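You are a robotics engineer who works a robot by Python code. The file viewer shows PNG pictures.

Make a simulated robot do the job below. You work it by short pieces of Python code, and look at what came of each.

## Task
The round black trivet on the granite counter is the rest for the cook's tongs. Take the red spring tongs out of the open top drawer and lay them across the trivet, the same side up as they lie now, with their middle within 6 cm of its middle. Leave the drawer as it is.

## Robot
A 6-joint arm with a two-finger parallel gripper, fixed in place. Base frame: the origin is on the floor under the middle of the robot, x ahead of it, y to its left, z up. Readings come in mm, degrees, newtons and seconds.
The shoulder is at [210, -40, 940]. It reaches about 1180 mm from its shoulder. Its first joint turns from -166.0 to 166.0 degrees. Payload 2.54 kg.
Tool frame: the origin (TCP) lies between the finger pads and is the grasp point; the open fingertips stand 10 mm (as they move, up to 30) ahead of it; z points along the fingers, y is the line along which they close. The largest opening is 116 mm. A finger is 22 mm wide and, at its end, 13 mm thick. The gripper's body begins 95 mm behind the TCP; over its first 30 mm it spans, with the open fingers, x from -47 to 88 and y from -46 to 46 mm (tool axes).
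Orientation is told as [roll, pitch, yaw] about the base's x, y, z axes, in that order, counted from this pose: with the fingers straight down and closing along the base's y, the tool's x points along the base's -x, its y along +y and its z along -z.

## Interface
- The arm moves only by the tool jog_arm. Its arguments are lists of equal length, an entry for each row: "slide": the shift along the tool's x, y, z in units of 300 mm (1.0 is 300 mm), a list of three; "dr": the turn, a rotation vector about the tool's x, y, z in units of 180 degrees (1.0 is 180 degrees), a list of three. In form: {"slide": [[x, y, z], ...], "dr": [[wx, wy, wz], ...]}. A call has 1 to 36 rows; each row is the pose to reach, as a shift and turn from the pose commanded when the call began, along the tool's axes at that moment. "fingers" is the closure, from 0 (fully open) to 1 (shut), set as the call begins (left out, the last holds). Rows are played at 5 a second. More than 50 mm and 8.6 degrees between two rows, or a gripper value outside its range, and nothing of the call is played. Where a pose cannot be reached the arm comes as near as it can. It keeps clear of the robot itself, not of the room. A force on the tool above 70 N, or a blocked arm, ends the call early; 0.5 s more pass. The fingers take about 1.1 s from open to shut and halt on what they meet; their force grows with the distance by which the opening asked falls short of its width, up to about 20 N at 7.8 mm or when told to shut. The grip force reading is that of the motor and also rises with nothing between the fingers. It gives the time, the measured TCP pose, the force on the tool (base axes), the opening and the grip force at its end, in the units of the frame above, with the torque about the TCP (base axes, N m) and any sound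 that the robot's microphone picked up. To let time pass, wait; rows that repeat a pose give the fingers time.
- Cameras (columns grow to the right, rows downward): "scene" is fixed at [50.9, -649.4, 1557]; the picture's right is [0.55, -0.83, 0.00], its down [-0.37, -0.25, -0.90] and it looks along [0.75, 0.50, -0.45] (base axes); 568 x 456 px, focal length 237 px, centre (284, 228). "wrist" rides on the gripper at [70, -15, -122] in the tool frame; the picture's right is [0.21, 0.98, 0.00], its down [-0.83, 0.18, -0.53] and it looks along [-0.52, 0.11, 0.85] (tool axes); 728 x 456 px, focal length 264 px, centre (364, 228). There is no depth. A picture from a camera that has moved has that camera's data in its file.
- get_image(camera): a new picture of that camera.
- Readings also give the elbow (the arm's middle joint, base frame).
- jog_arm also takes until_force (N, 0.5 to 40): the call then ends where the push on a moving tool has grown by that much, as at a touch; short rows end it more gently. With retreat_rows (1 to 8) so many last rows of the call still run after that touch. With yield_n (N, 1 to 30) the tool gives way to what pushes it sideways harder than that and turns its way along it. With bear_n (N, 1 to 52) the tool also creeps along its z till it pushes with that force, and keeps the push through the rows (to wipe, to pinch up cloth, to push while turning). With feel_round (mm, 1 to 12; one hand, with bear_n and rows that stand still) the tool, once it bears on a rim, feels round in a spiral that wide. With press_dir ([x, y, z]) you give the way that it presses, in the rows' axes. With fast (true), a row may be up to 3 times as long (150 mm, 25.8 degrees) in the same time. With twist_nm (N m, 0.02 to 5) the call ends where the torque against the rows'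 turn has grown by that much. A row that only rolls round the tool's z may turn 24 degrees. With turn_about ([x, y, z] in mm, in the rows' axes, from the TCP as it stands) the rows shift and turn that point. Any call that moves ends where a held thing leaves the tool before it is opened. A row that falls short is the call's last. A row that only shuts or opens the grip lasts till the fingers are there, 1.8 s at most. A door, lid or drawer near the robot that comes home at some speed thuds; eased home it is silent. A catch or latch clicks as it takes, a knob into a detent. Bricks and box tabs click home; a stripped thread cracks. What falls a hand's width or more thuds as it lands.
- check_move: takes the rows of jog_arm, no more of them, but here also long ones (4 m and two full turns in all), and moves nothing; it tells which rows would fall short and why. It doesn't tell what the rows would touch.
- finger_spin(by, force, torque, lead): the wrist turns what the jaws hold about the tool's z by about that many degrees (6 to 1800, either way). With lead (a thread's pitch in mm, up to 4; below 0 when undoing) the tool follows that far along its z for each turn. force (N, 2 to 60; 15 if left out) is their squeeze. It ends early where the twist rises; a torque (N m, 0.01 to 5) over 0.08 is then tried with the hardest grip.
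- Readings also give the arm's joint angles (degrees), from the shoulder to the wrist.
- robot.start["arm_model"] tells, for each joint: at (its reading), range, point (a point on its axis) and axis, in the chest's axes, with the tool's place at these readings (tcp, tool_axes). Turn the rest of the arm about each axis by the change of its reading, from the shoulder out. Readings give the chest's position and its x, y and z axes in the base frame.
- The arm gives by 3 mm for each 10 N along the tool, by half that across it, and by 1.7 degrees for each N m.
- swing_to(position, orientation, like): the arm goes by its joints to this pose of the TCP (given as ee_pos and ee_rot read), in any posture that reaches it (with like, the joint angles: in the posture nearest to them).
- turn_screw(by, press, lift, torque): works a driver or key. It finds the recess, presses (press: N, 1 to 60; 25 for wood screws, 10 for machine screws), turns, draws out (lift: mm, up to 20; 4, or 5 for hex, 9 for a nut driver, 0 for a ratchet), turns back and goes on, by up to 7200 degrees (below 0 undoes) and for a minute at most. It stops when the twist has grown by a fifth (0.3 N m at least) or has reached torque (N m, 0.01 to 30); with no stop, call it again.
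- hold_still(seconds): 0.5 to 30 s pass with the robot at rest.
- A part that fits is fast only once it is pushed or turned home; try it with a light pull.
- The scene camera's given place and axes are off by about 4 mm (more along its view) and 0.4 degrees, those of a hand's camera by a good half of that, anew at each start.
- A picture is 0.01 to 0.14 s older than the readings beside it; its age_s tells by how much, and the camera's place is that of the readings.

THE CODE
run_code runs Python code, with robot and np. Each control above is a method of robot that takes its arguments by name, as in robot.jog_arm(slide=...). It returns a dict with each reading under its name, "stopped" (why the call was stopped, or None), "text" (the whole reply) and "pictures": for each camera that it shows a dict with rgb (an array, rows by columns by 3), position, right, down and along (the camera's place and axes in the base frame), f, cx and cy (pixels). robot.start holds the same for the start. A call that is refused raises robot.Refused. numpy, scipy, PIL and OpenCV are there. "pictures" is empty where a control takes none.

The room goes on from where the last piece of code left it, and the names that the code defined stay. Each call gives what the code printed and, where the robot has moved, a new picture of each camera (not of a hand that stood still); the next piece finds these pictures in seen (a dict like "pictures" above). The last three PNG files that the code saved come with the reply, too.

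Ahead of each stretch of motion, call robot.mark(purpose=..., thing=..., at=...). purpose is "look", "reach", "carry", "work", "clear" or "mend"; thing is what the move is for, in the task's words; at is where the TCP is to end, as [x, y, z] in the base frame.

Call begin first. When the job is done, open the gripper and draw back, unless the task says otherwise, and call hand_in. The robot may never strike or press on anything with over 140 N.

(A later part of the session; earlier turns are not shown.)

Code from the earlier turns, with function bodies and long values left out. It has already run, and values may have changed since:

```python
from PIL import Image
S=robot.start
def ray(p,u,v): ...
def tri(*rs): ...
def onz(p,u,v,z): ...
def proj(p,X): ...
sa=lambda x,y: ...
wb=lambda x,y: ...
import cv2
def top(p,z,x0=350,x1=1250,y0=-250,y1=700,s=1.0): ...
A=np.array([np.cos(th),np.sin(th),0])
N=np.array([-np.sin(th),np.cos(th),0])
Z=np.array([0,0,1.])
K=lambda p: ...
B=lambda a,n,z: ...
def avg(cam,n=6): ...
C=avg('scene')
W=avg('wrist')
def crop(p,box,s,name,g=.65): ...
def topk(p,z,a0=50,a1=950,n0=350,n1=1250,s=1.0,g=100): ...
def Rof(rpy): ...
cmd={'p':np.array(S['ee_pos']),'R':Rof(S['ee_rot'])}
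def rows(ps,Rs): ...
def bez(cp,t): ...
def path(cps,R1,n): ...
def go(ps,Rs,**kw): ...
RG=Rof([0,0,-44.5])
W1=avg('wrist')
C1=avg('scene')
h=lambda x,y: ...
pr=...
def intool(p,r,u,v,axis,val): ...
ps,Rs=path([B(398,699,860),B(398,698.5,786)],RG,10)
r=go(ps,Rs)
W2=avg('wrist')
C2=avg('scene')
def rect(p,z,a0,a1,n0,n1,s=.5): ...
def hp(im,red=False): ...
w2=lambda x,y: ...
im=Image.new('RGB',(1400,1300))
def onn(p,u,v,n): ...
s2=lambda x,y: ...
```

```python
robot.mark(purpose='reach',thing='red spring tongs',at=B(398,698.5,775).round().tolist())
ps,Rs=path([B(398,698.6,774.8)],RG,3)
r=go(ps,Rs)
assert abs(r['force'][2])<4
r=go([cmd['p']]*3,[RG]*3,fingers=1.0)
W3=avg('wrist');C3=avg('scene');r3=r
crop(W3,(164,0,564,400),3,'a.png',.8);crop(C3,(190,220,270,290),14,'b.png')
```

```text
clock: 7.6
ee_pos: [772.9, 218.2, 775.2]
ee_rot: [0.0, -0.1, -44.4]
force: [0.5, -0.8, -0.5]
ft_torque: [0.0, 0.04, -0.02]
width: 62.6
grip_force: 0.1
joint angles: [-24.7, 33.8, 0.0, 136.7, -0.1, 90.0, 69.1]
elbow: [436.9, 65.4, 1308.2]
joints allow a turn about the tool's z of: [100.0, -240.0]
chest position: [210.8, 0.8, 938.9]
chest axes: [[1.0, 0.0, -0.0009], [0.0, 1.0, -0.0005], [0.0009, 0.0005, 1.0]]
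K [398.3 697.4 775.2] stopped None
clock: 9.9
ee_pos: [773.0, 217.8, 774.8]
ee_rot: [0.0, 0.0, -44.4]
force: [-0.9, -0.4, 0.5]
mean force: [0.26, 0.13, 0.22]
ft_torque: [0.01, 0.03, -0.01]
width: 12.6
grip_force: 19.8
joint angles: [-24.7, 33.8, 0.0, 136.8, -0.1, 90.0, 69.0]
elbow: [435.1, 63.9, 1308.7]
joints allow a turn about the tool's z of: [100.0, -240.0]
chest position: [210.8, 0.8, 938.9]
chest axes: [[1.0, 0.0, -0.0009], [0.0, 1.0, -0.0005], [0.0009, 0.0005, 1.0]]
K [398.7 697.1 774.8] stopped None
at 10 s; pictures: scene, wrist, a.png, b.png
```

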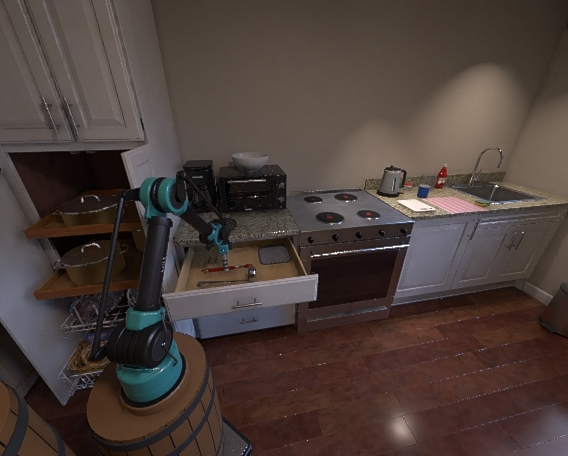

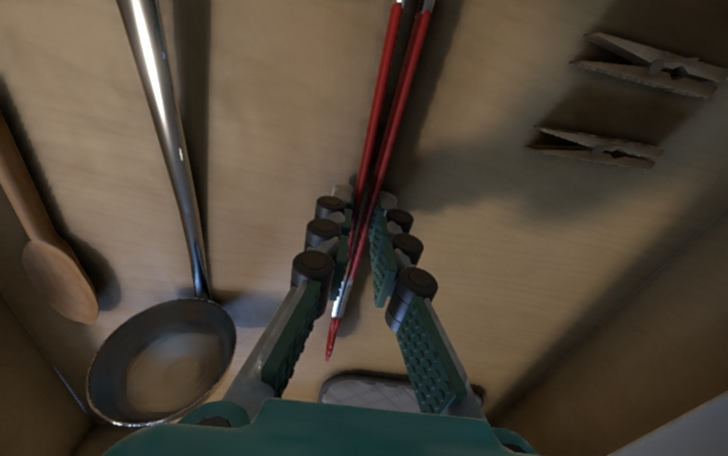

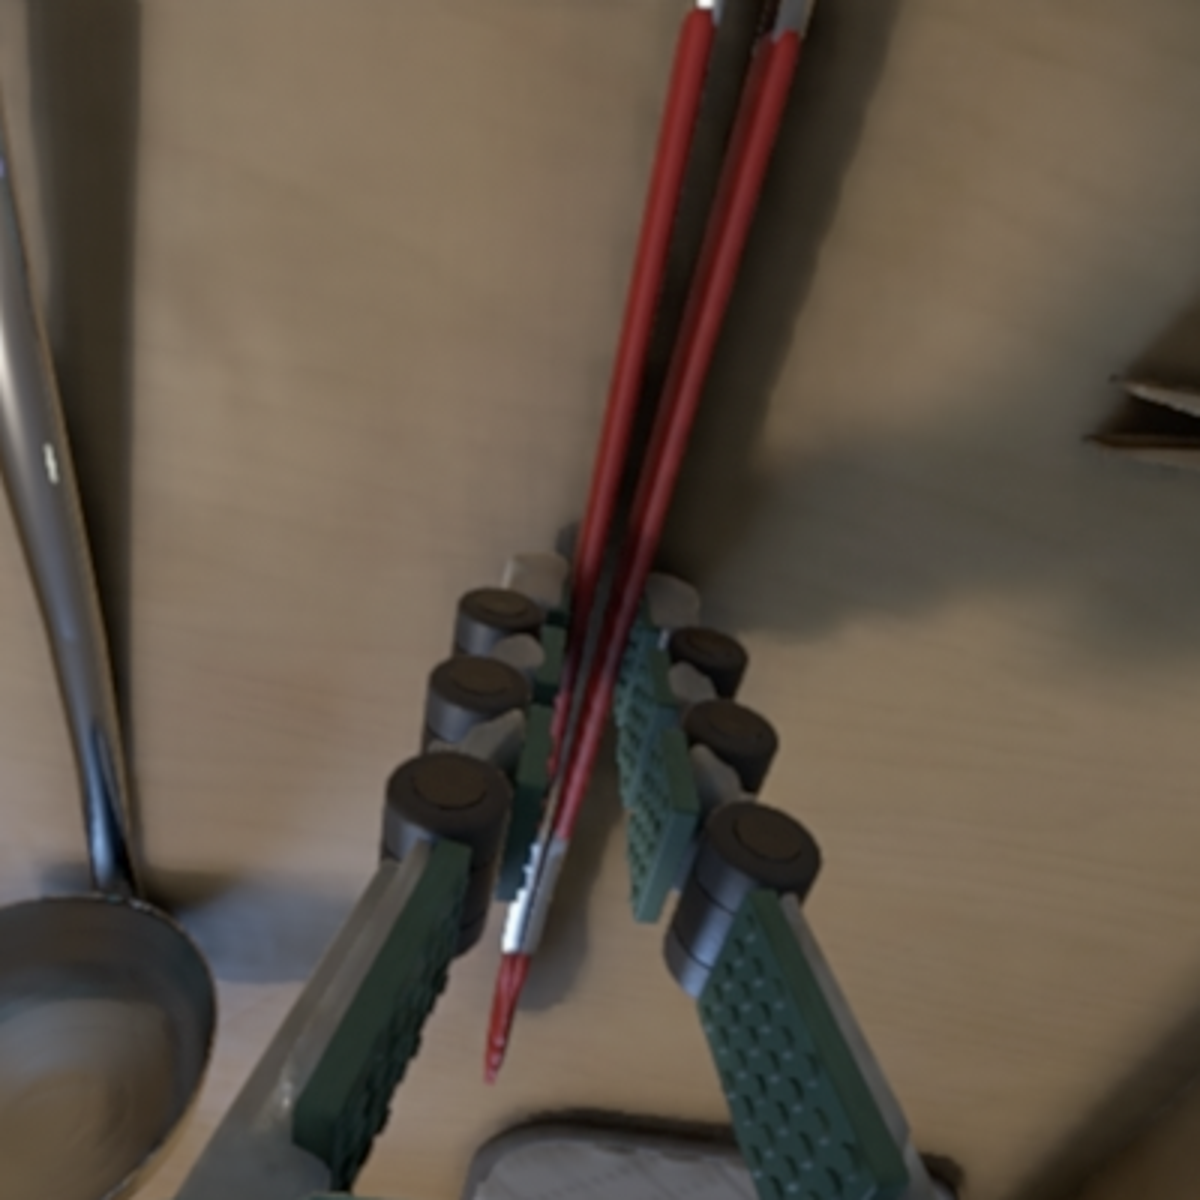

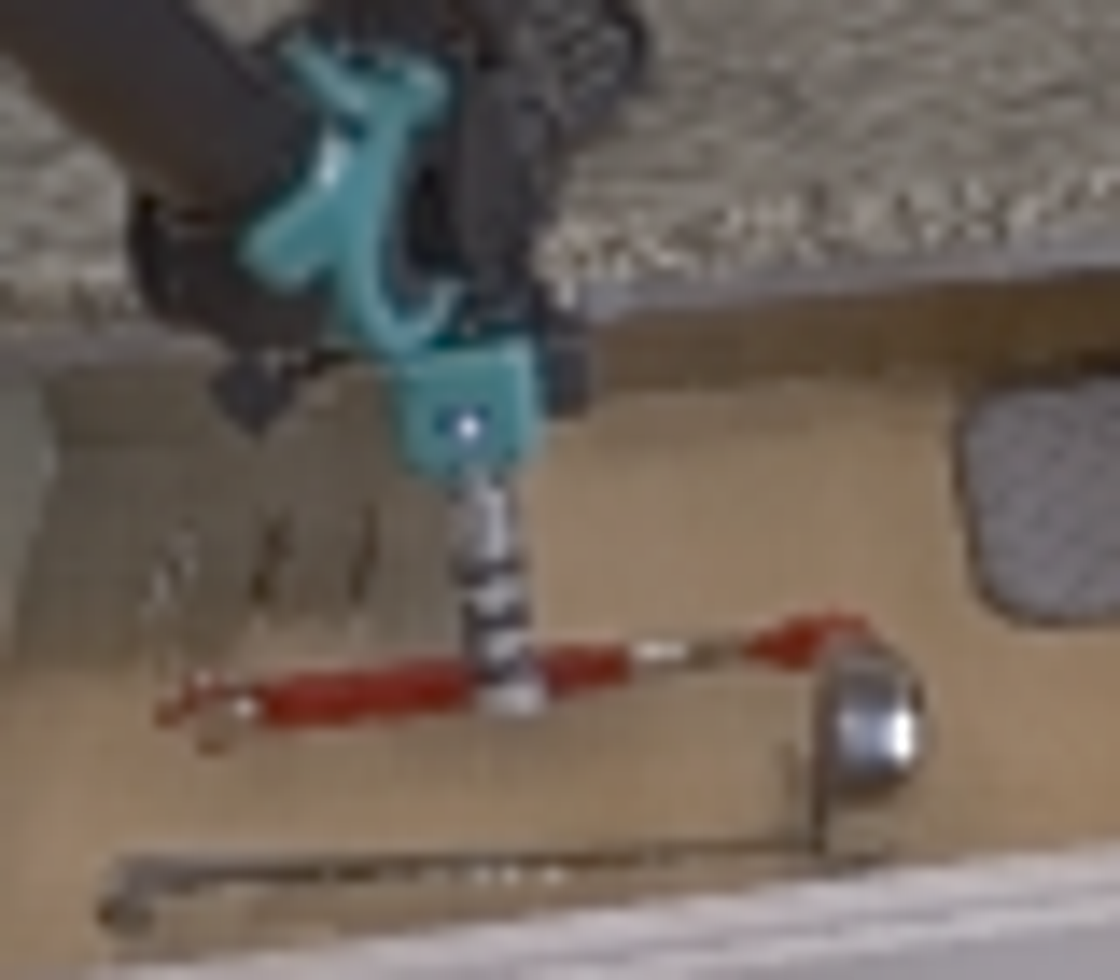

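```python
robot.mark(purpose='carry',thing='red spring tongs',at=B(388,915,958).round().tolist())
ps,Rs=path([B(398,695,930),B(398,670,1080),B(390,860,1070),B(388,915,1050),B(388,915,990)],RG,22)
print(np.array([K(p) for p in ps]))
r=go(ps,Rs)
W4=avg('wrist');C4=avg('scene');r4=r
crop(W4,(0,0,728,456),2,'a.png',.7);crop(C4,(180,180,270,250),14,'b.png')
im=Image.new('RGB',(1200,1200))
for i,z in enumerate((925,935)):
    for j,p in enumerate((W1,W4)): im.paste(topk(p,z,280,520,790,1030,.4,20),(600*j,600*i))
im.save('c.png')
```

```text
[[ 398.   698.5  777.6]
 [ 398.   698.3  785.5]
 [ 398.   697.9  798.1]
 [ 398.   697.4  814.9]
 [ 398.   696.9  835.3]
 [ 397.9  696.8  858.8]
 [ 397.8  697.6  884.9]
 [ 397.6  700.3  913. ]
 [ 397.2  705.9  942.2]
 [ 396.7  716.   971.2]
 [ 395.9  731.8  998.2]
 [ 394.8  753.6 1020.5]
 [ 393.6  779.9 1036.3]
 [ 392.4  808.2 1045.2]
 [ 391.2  836.2 1048. ]
 [ 390.1  862.1 1045.4]
 [ 389.2  884.4 1038. ]
 [ 388.5  901.1 1026.4]
 [ 388.2  910.6 1012.8]
 [ 388.   914.2 1000.7]
 [ 388.   915.   992.8]
 [ 388.   915.   990. ]]
clock: 15.2
ee_pos: [917.5, 379.6, 991.3]
ee_rot: [-0.2, 0.0, -44.4]
force: [-0.1, 0.9, -0.9]
ft_torque: [0.03, -0.02, 0.0]
width: 12.6
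grip_force: 19.9
joint angles: [-30.7, 47.3, 0.0, 90.5, 0.0, 90.1, 75.0]
elbow: [490.5, 126.4, 1243.5]
joints allow a turn about the tool's z of: [90.0, -240.0]
chest position: [210.8, 1.3, 940.7]
chest axes: [[1.0, 0.0, -0.0011], [0.0, 1.0, -0.001], [0.0011, 0.001, 1.0]]
K [388.3 913.8 991.3] stopped None
at 15 s; pictures: scene, wrist, a.png, b.png, c.png
```

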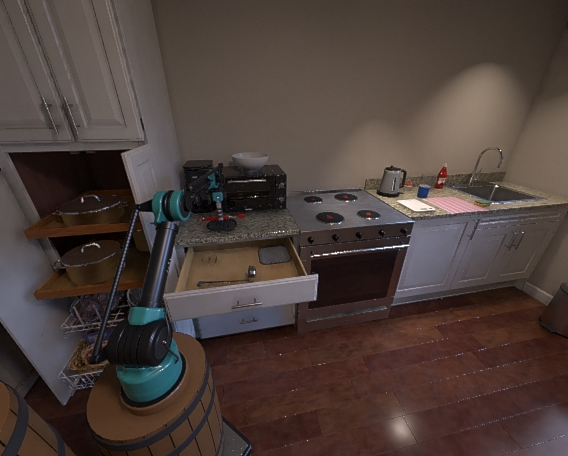

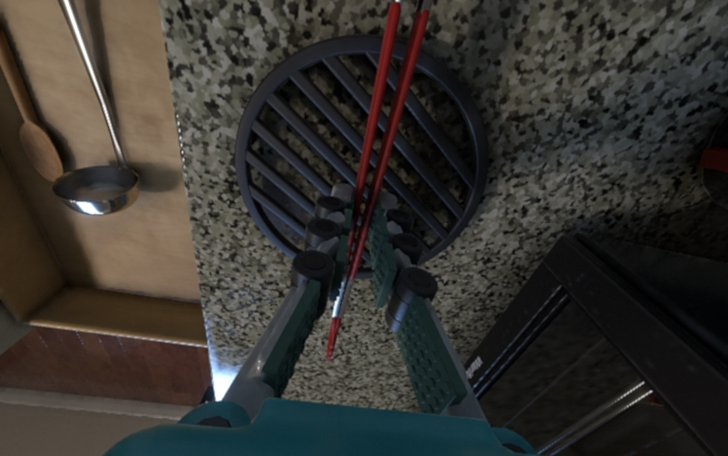

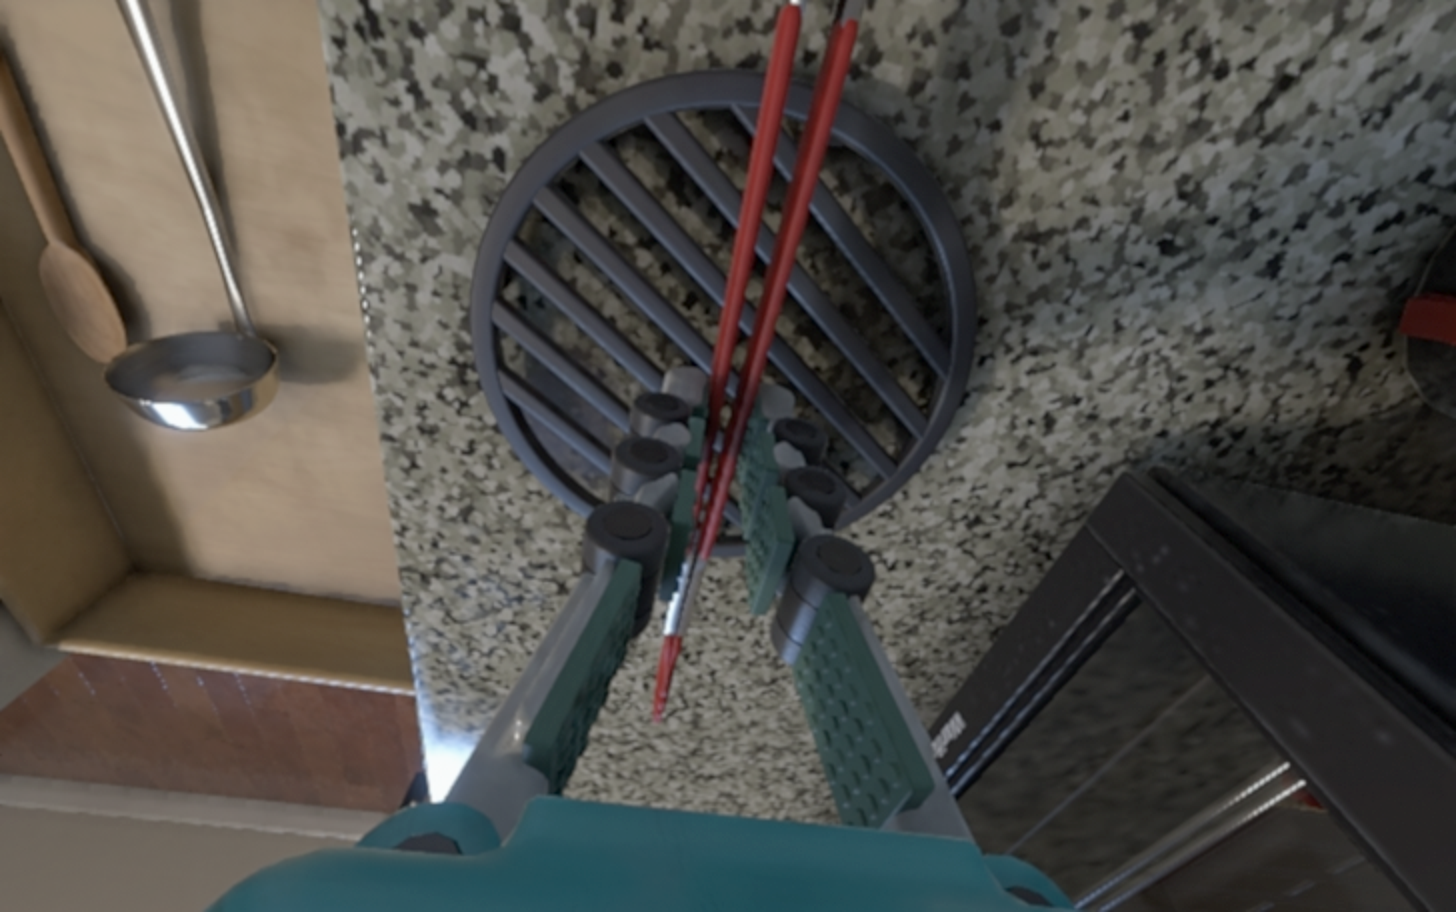

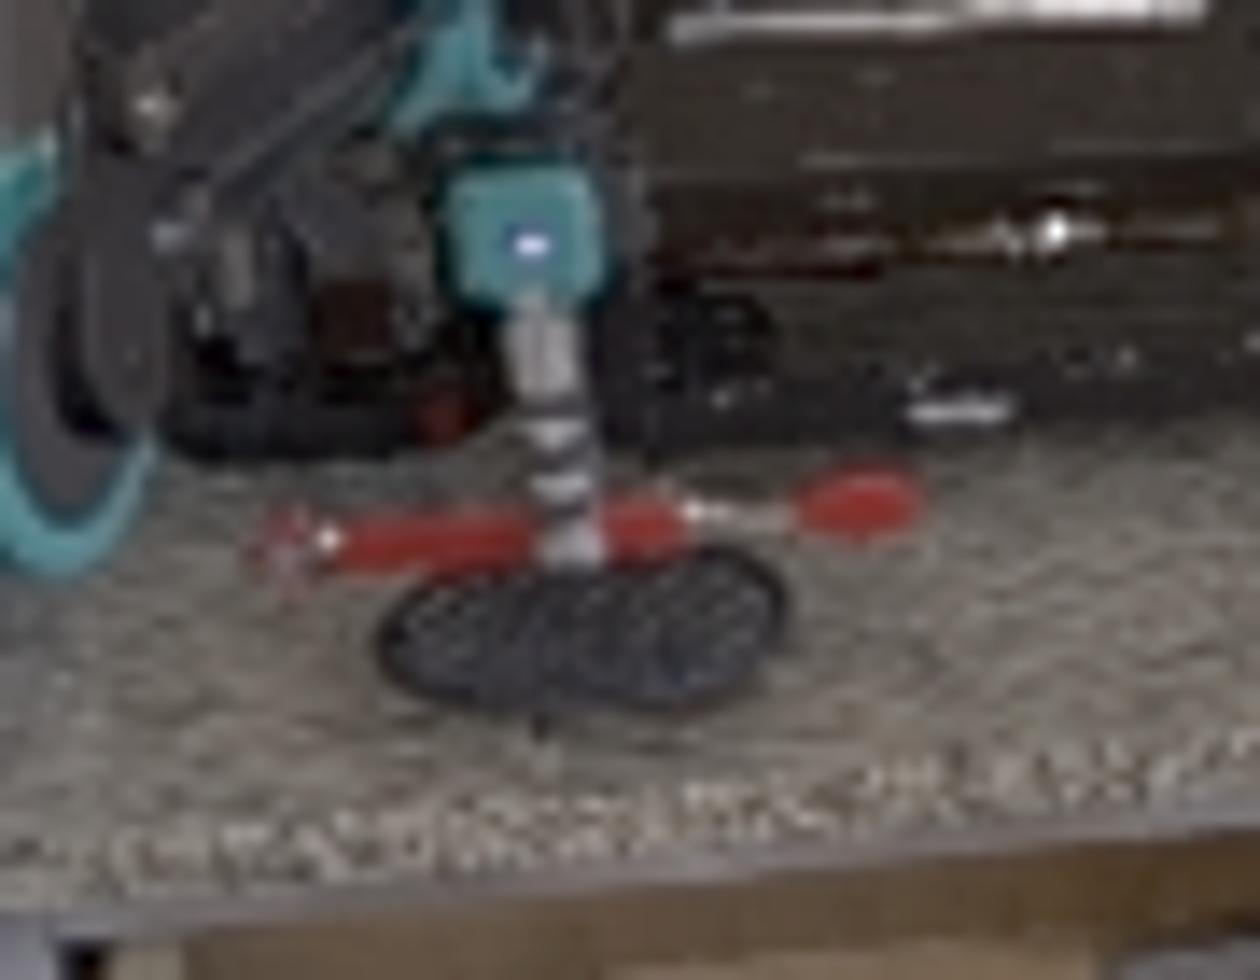

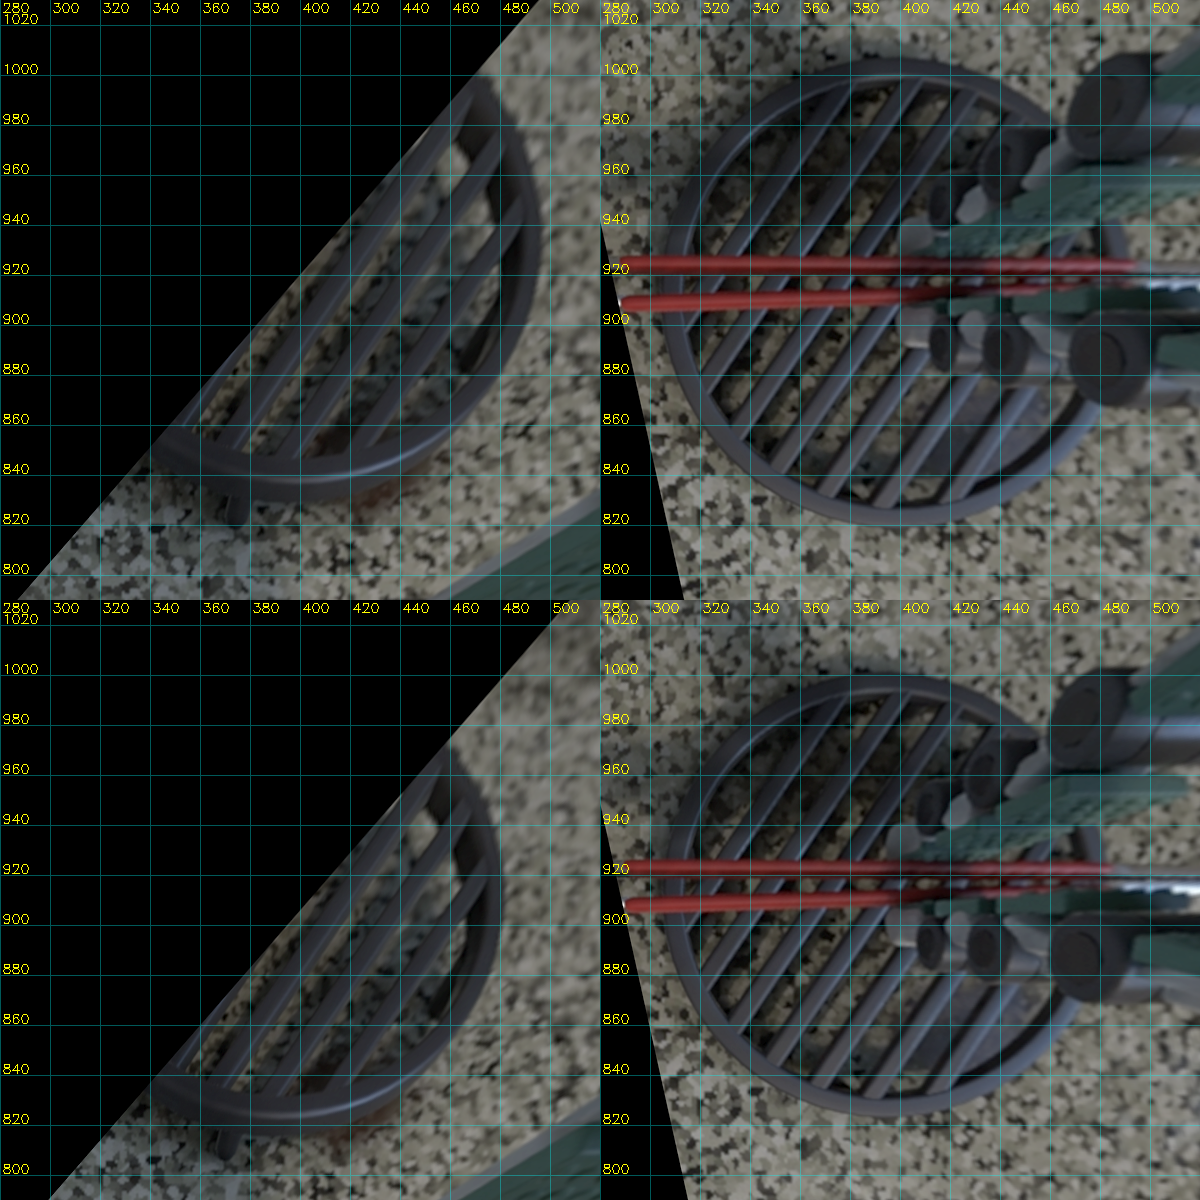

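```python
robot.mark(purpose='carry',thing='red spring tongs',at=B(391,915,957).round().tolist())
zs=[985,980,975,970,966,963.5]+list(np.arange(962,950,-1.0))
ps=[B(min(391,388.6+.6*i),915,z) for i,z in enumerate(zs)]
r=go(ps,[RG]*len(ps),until_force=2.5)
W5=avg('wrist');C5=avg('scene');r5=r
crop(W5,(164,0,564,400),3,'a.png',.7);crop(C5,(180,180,270,250),14,'b.png')
for nm,bx in [('near',(320,385,830,890)),('far',(320,385,945,1000))]:
    zs=np.arange(915,950,.5);sc=[(hp(rect(W4,z,*bx))*hp(rect(W5,z,*bx))).sum() for z in zs]
    print(nm,zs[np.argmax(sc)],round(float(max(sc)),2))
```

```text
clock: 18.0
ee_pos: [919.8, 377.2, 961.7]
ee_rot: [-0.2, 0.0, -44.3]
force: [-0.6, -1.0, 0.8]
ft_torque: [-0.02, -0.01, 0.0]
width: 12.6
grip_force: 19.7
joint angles: [-30.5, 47.7, 0.0, 94.5, -0.1, 90.1, 74.8]
elbow: [492.6, 125.9, 1241.9]
joints allow a turn about the tool's z of: [90.0, -240.0]
chest position: [210.8, 1.1, 940.7]
chest axes: [[1.0, 0.0, -0.001], [0.0, 1.0, -0.0009], [0.001, 0.0009, 1.0]]
stopped in row 11: the force on the tool changed by as much as was asked; the commanded pose now lies on the row's line, as far along as the tool got
K [391.7 913.7 961.7] stopped stopped in row 11: the force on the tool changed by as much as was asked; the commanded pose now lies on the row's line, as far along as the tool got
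near 915.0 0.84
far 937.0 0.86
at 18 s; pictures: scene, wrist, a.png, b.png
```

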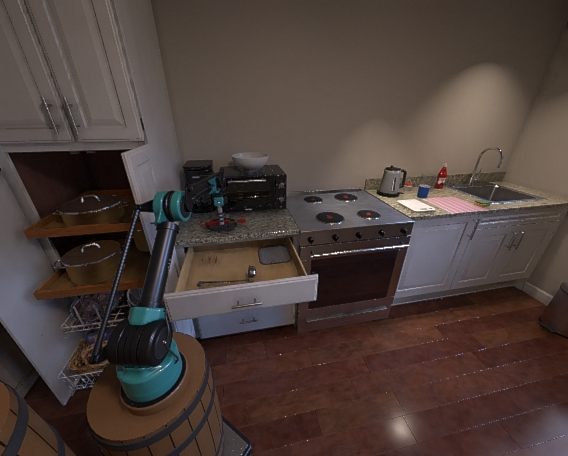

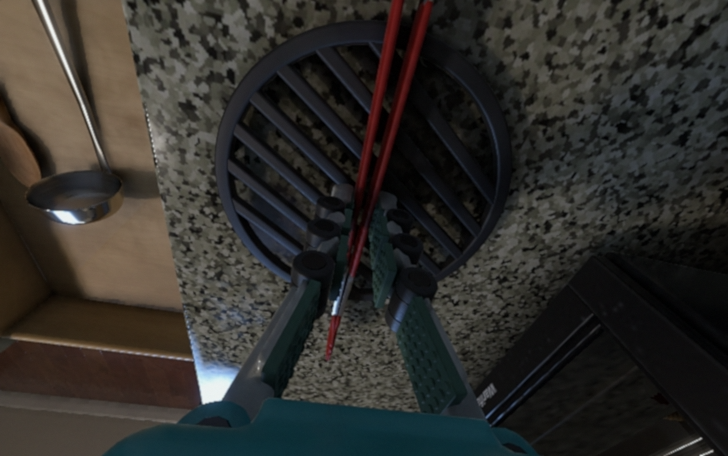

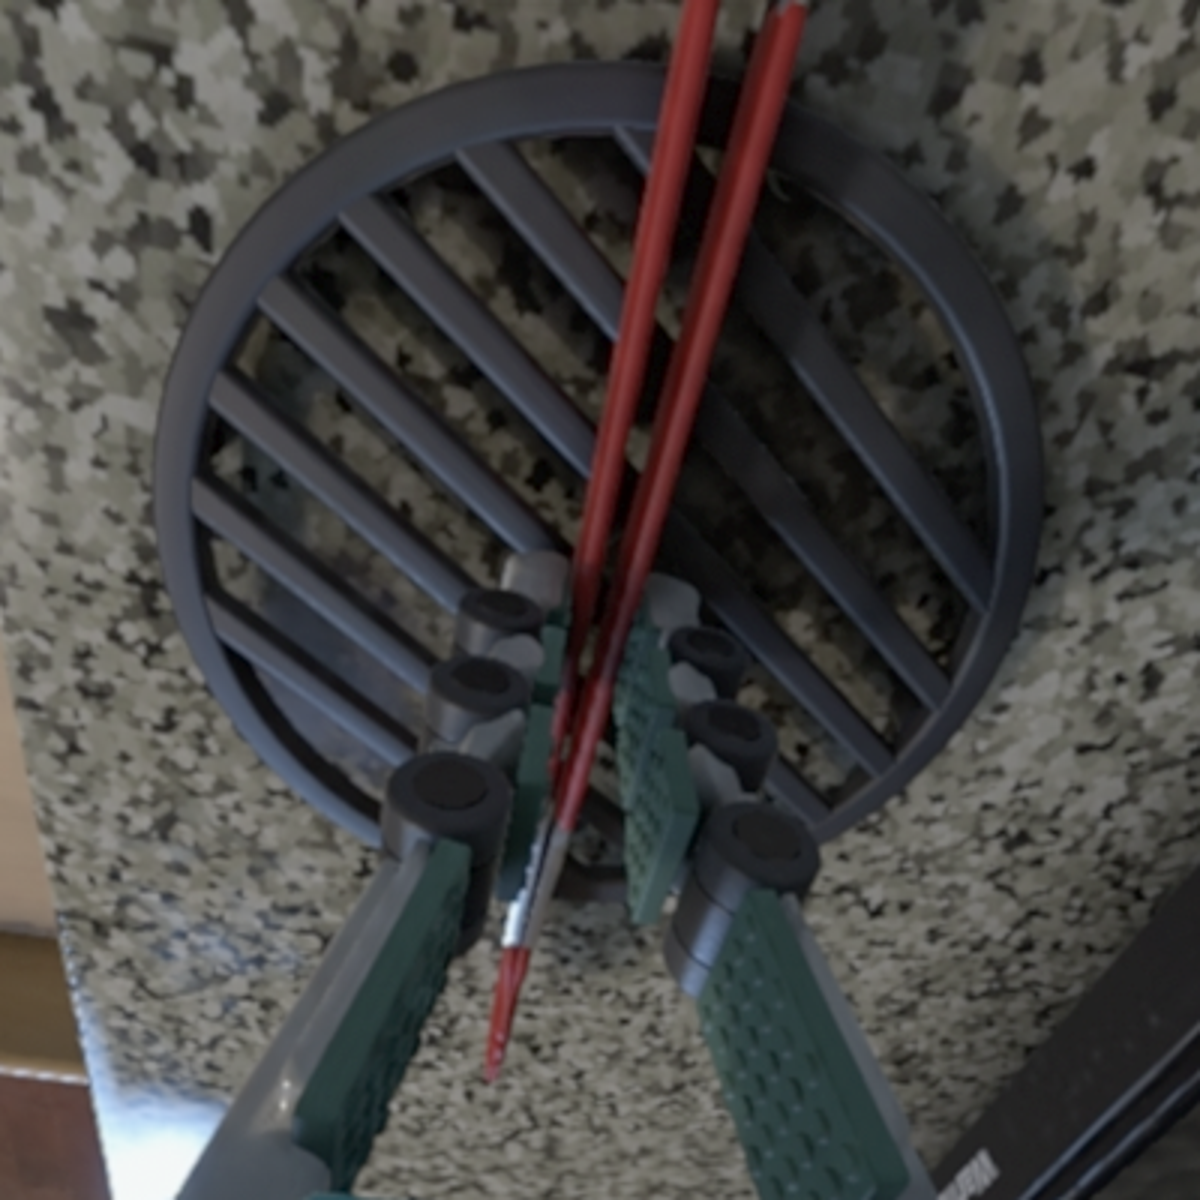

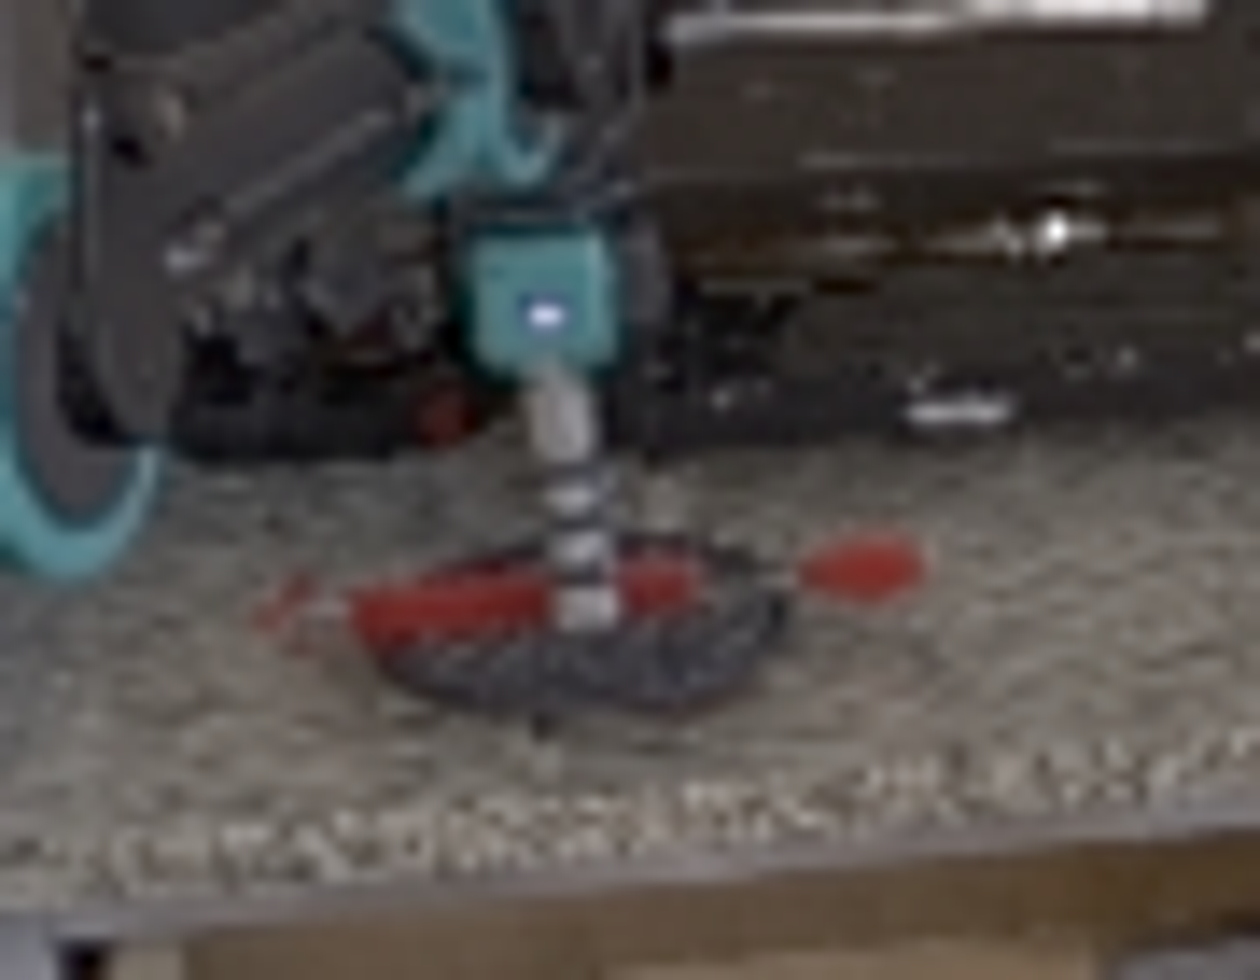

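```python
robot.mark(purpose='clear',thing='red spring tongs',at=cmd['p'].round().tolist())
r=go([cmd['p']]*2,[cmd['R']]*2,fingers=0.42)
W6=avg('wrist');C6=avg('scene')
crop(W6,(164,0,564,400),3,'a.png',.7);crop(C6,(180,180,270,250),14,'b.png')
```

```text
clock: 19.1
ee_pos: [919.8, 376.7, 961.5]
ee_rot: [-0.1, -0.1, -44.6]
force: [0.6, -1.0, 0.3]
mean force: [-0.03, -0.5, 0.45]
ft_torque: [0.0, -0.03, -0.01]
width: 66.7
grip_force: 0.1
joint angles: [-30.5, 47.5, 0.0, 94.6, -0.1, 90.0, 75.0]
elbow: [493.8, 126.6, 1240.7]
joints allow a turn about the tool's z of: [90.0, -240.0]
chest position: [210.8, 1.3, 940.7]
chest axes: [[1.0, 0.0, -0.001], [0.0, 1.0, -0.001], [0.001, 0.001, 1.0]]
K [392.  913.4 961.5] stopped None
at 19 s; pictures: scene, wrist, a.png, b.png
```

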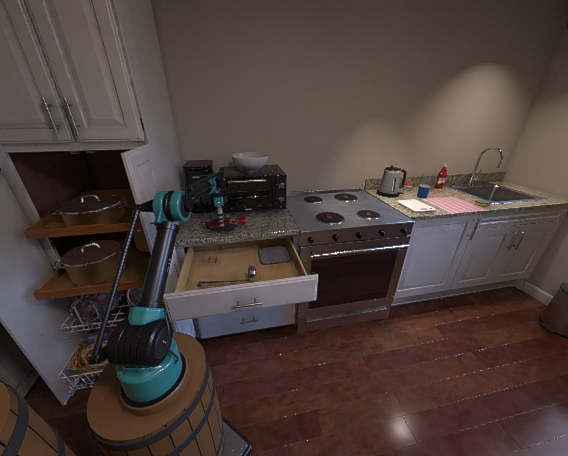

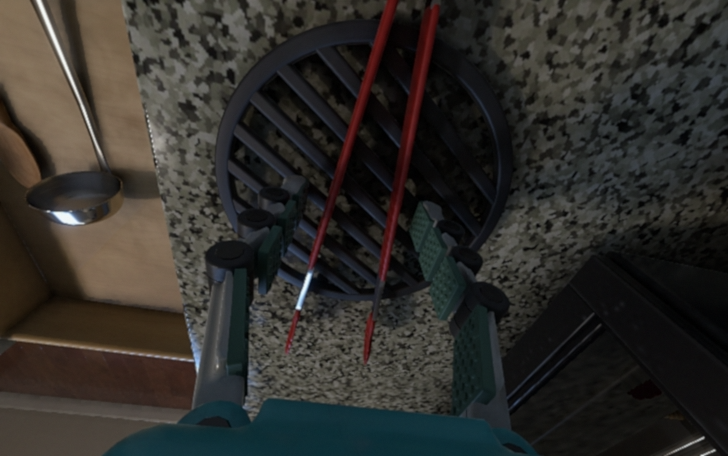

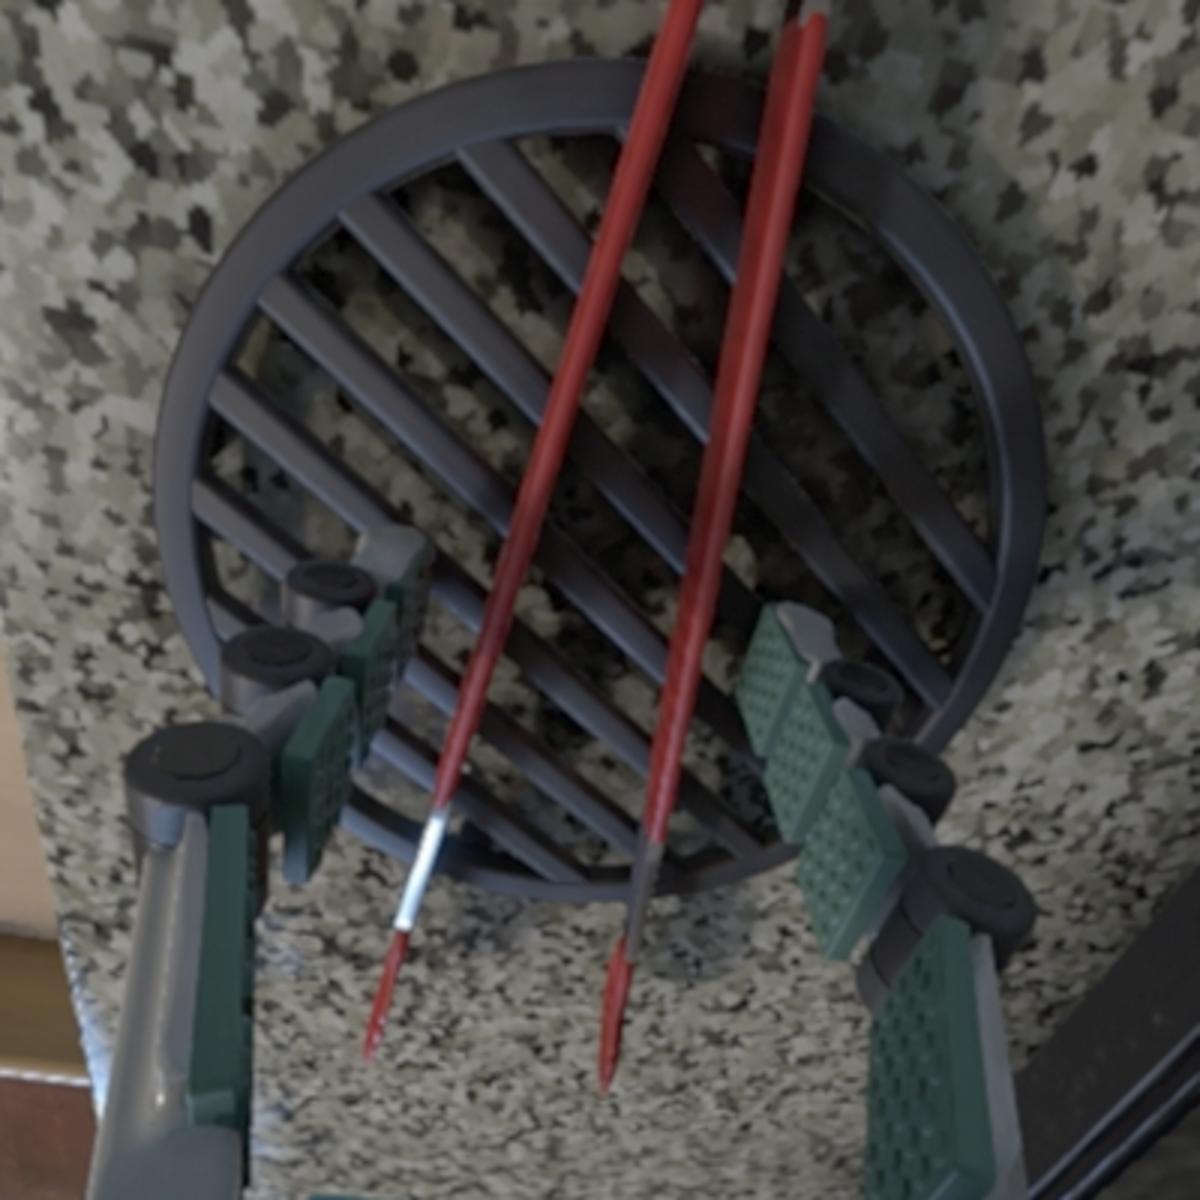

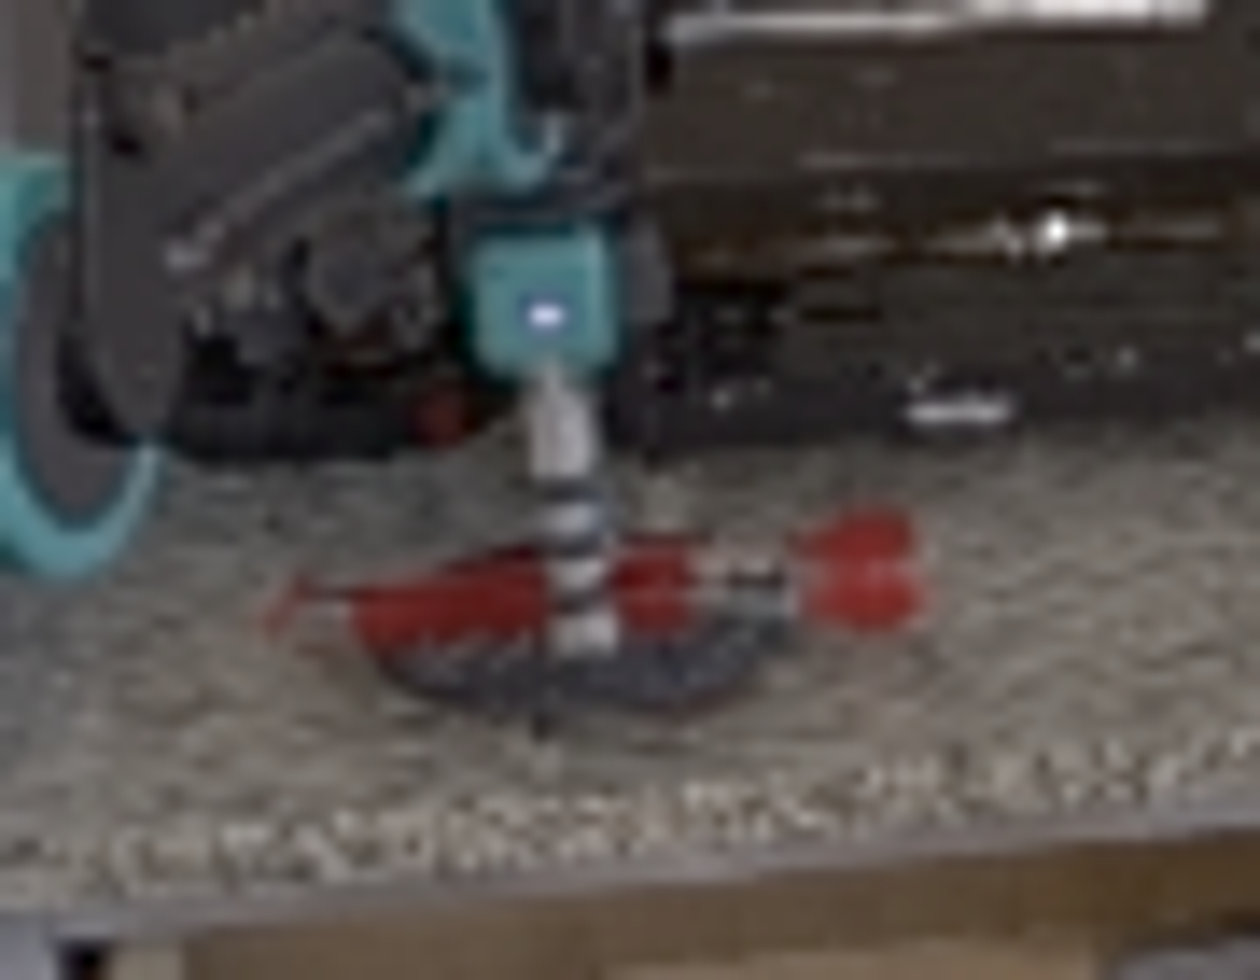

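```python
robot.mark(purpose='clear',thing='red spring tongs',at=B(370,820,1160).round().tolist())
ps,Rs=path([B(392,914,1090),B(370,820,1160)],RG,10)
r=go(ps,Rs,fingers=0.0)
W7=avg('wrist');C7=avg('scene')
topk(W7,942,230,580,770,1050,.35,20).save('a.png')
im=Image.new('RGB',(1400,980))
for j,p in enumerate((C,C7)):
    crop(p,(150,140,325,385),4,'t.png');im.paste(Image.open('t.png'),(700*j,0))
import os;os.remove('t.png');im.save('b.png')
```

```text
clock: 21.5
ee_pos: [837.2, 324.7, 1160.9]
ee_rot: [0.2, -0.2, -44.5]
force: [0.4, 0.0, -0.9]
ft_torque: [-0.05, 0.0, 0.01]
width: 116.1
grip_force: 0.1
joint angles: [-30.2, 32.6, 0.0, 76.5, -0.1, 89.7, 74.7]
elbow: [417.7, 81.4, 1313.3]
joints allow a turn about the tool's z of: [90.0, -240.0]
chest position: [210.7, 1.0, 940.7]
chest axes: [[1.0, 0.0, -0.0009], [0.0, 1.0, -0.0008], [0.0009, 0.0008, 1.0]]
K [ 369.5  818.4 1160.9] stopped None
at 22 s; pictures: scene, wrist, a.png, b.png
```

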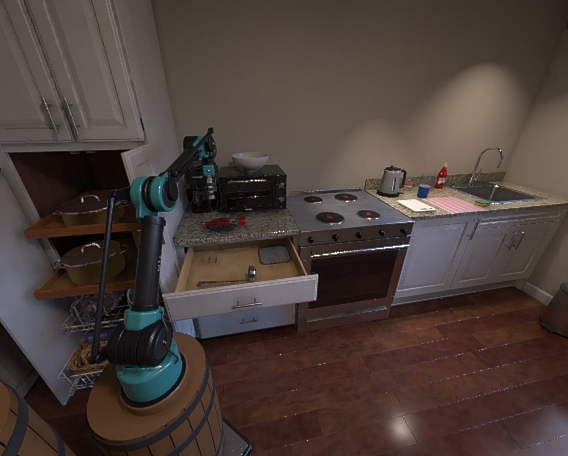

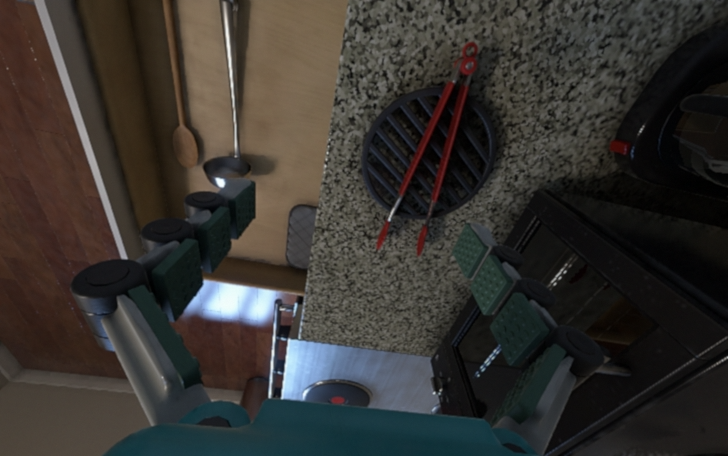

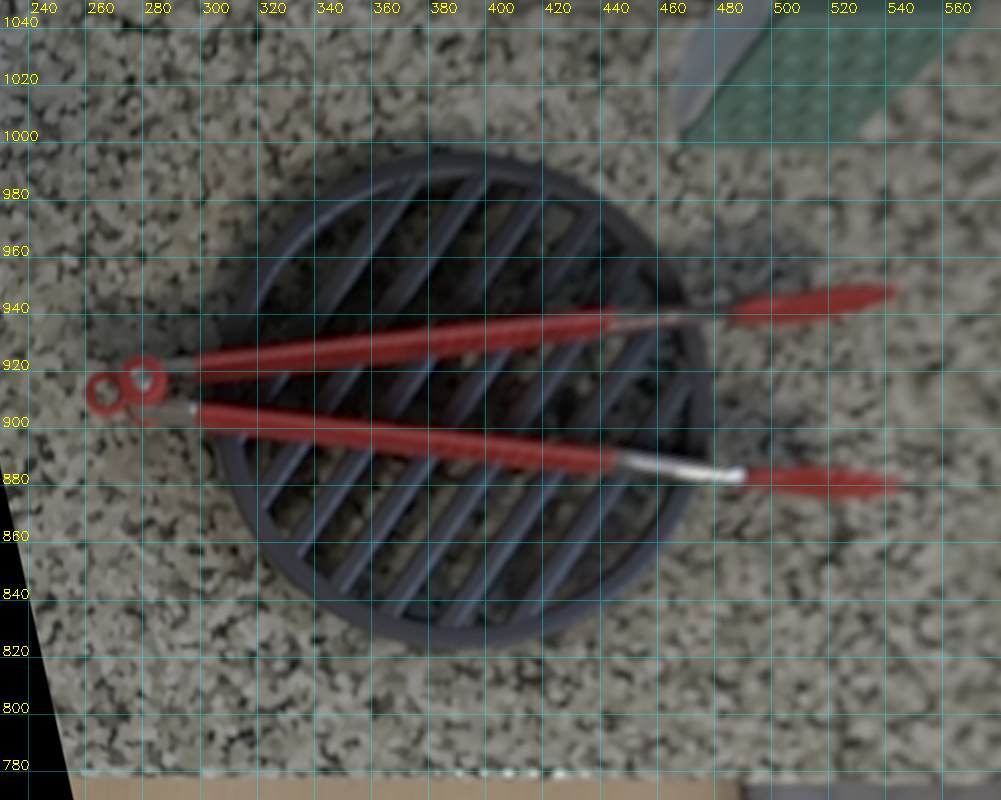

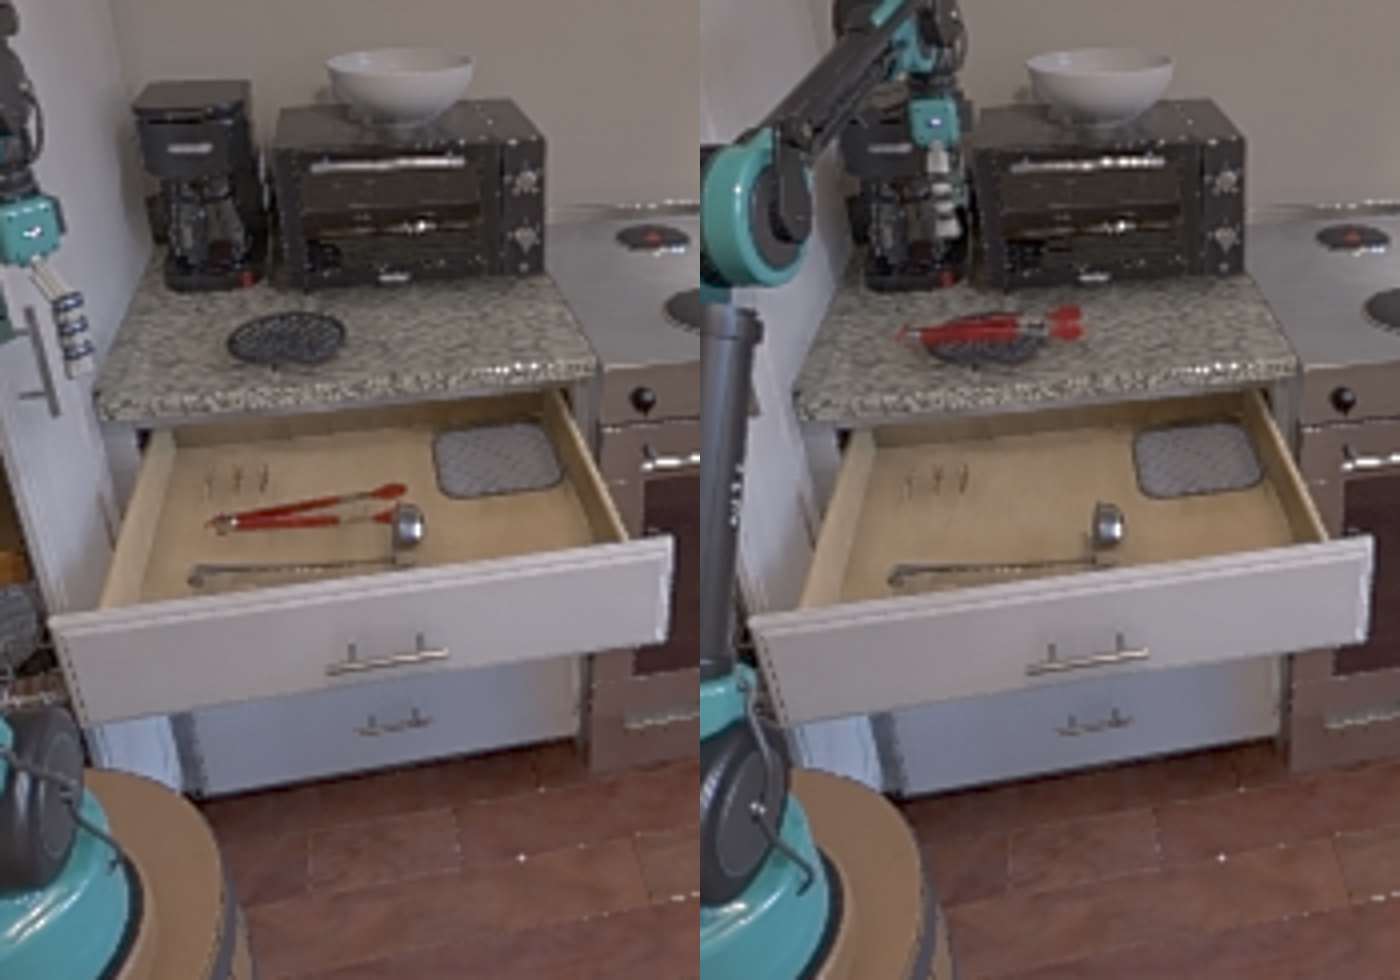

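Request:
hand_in()

```text
Handed in.
```

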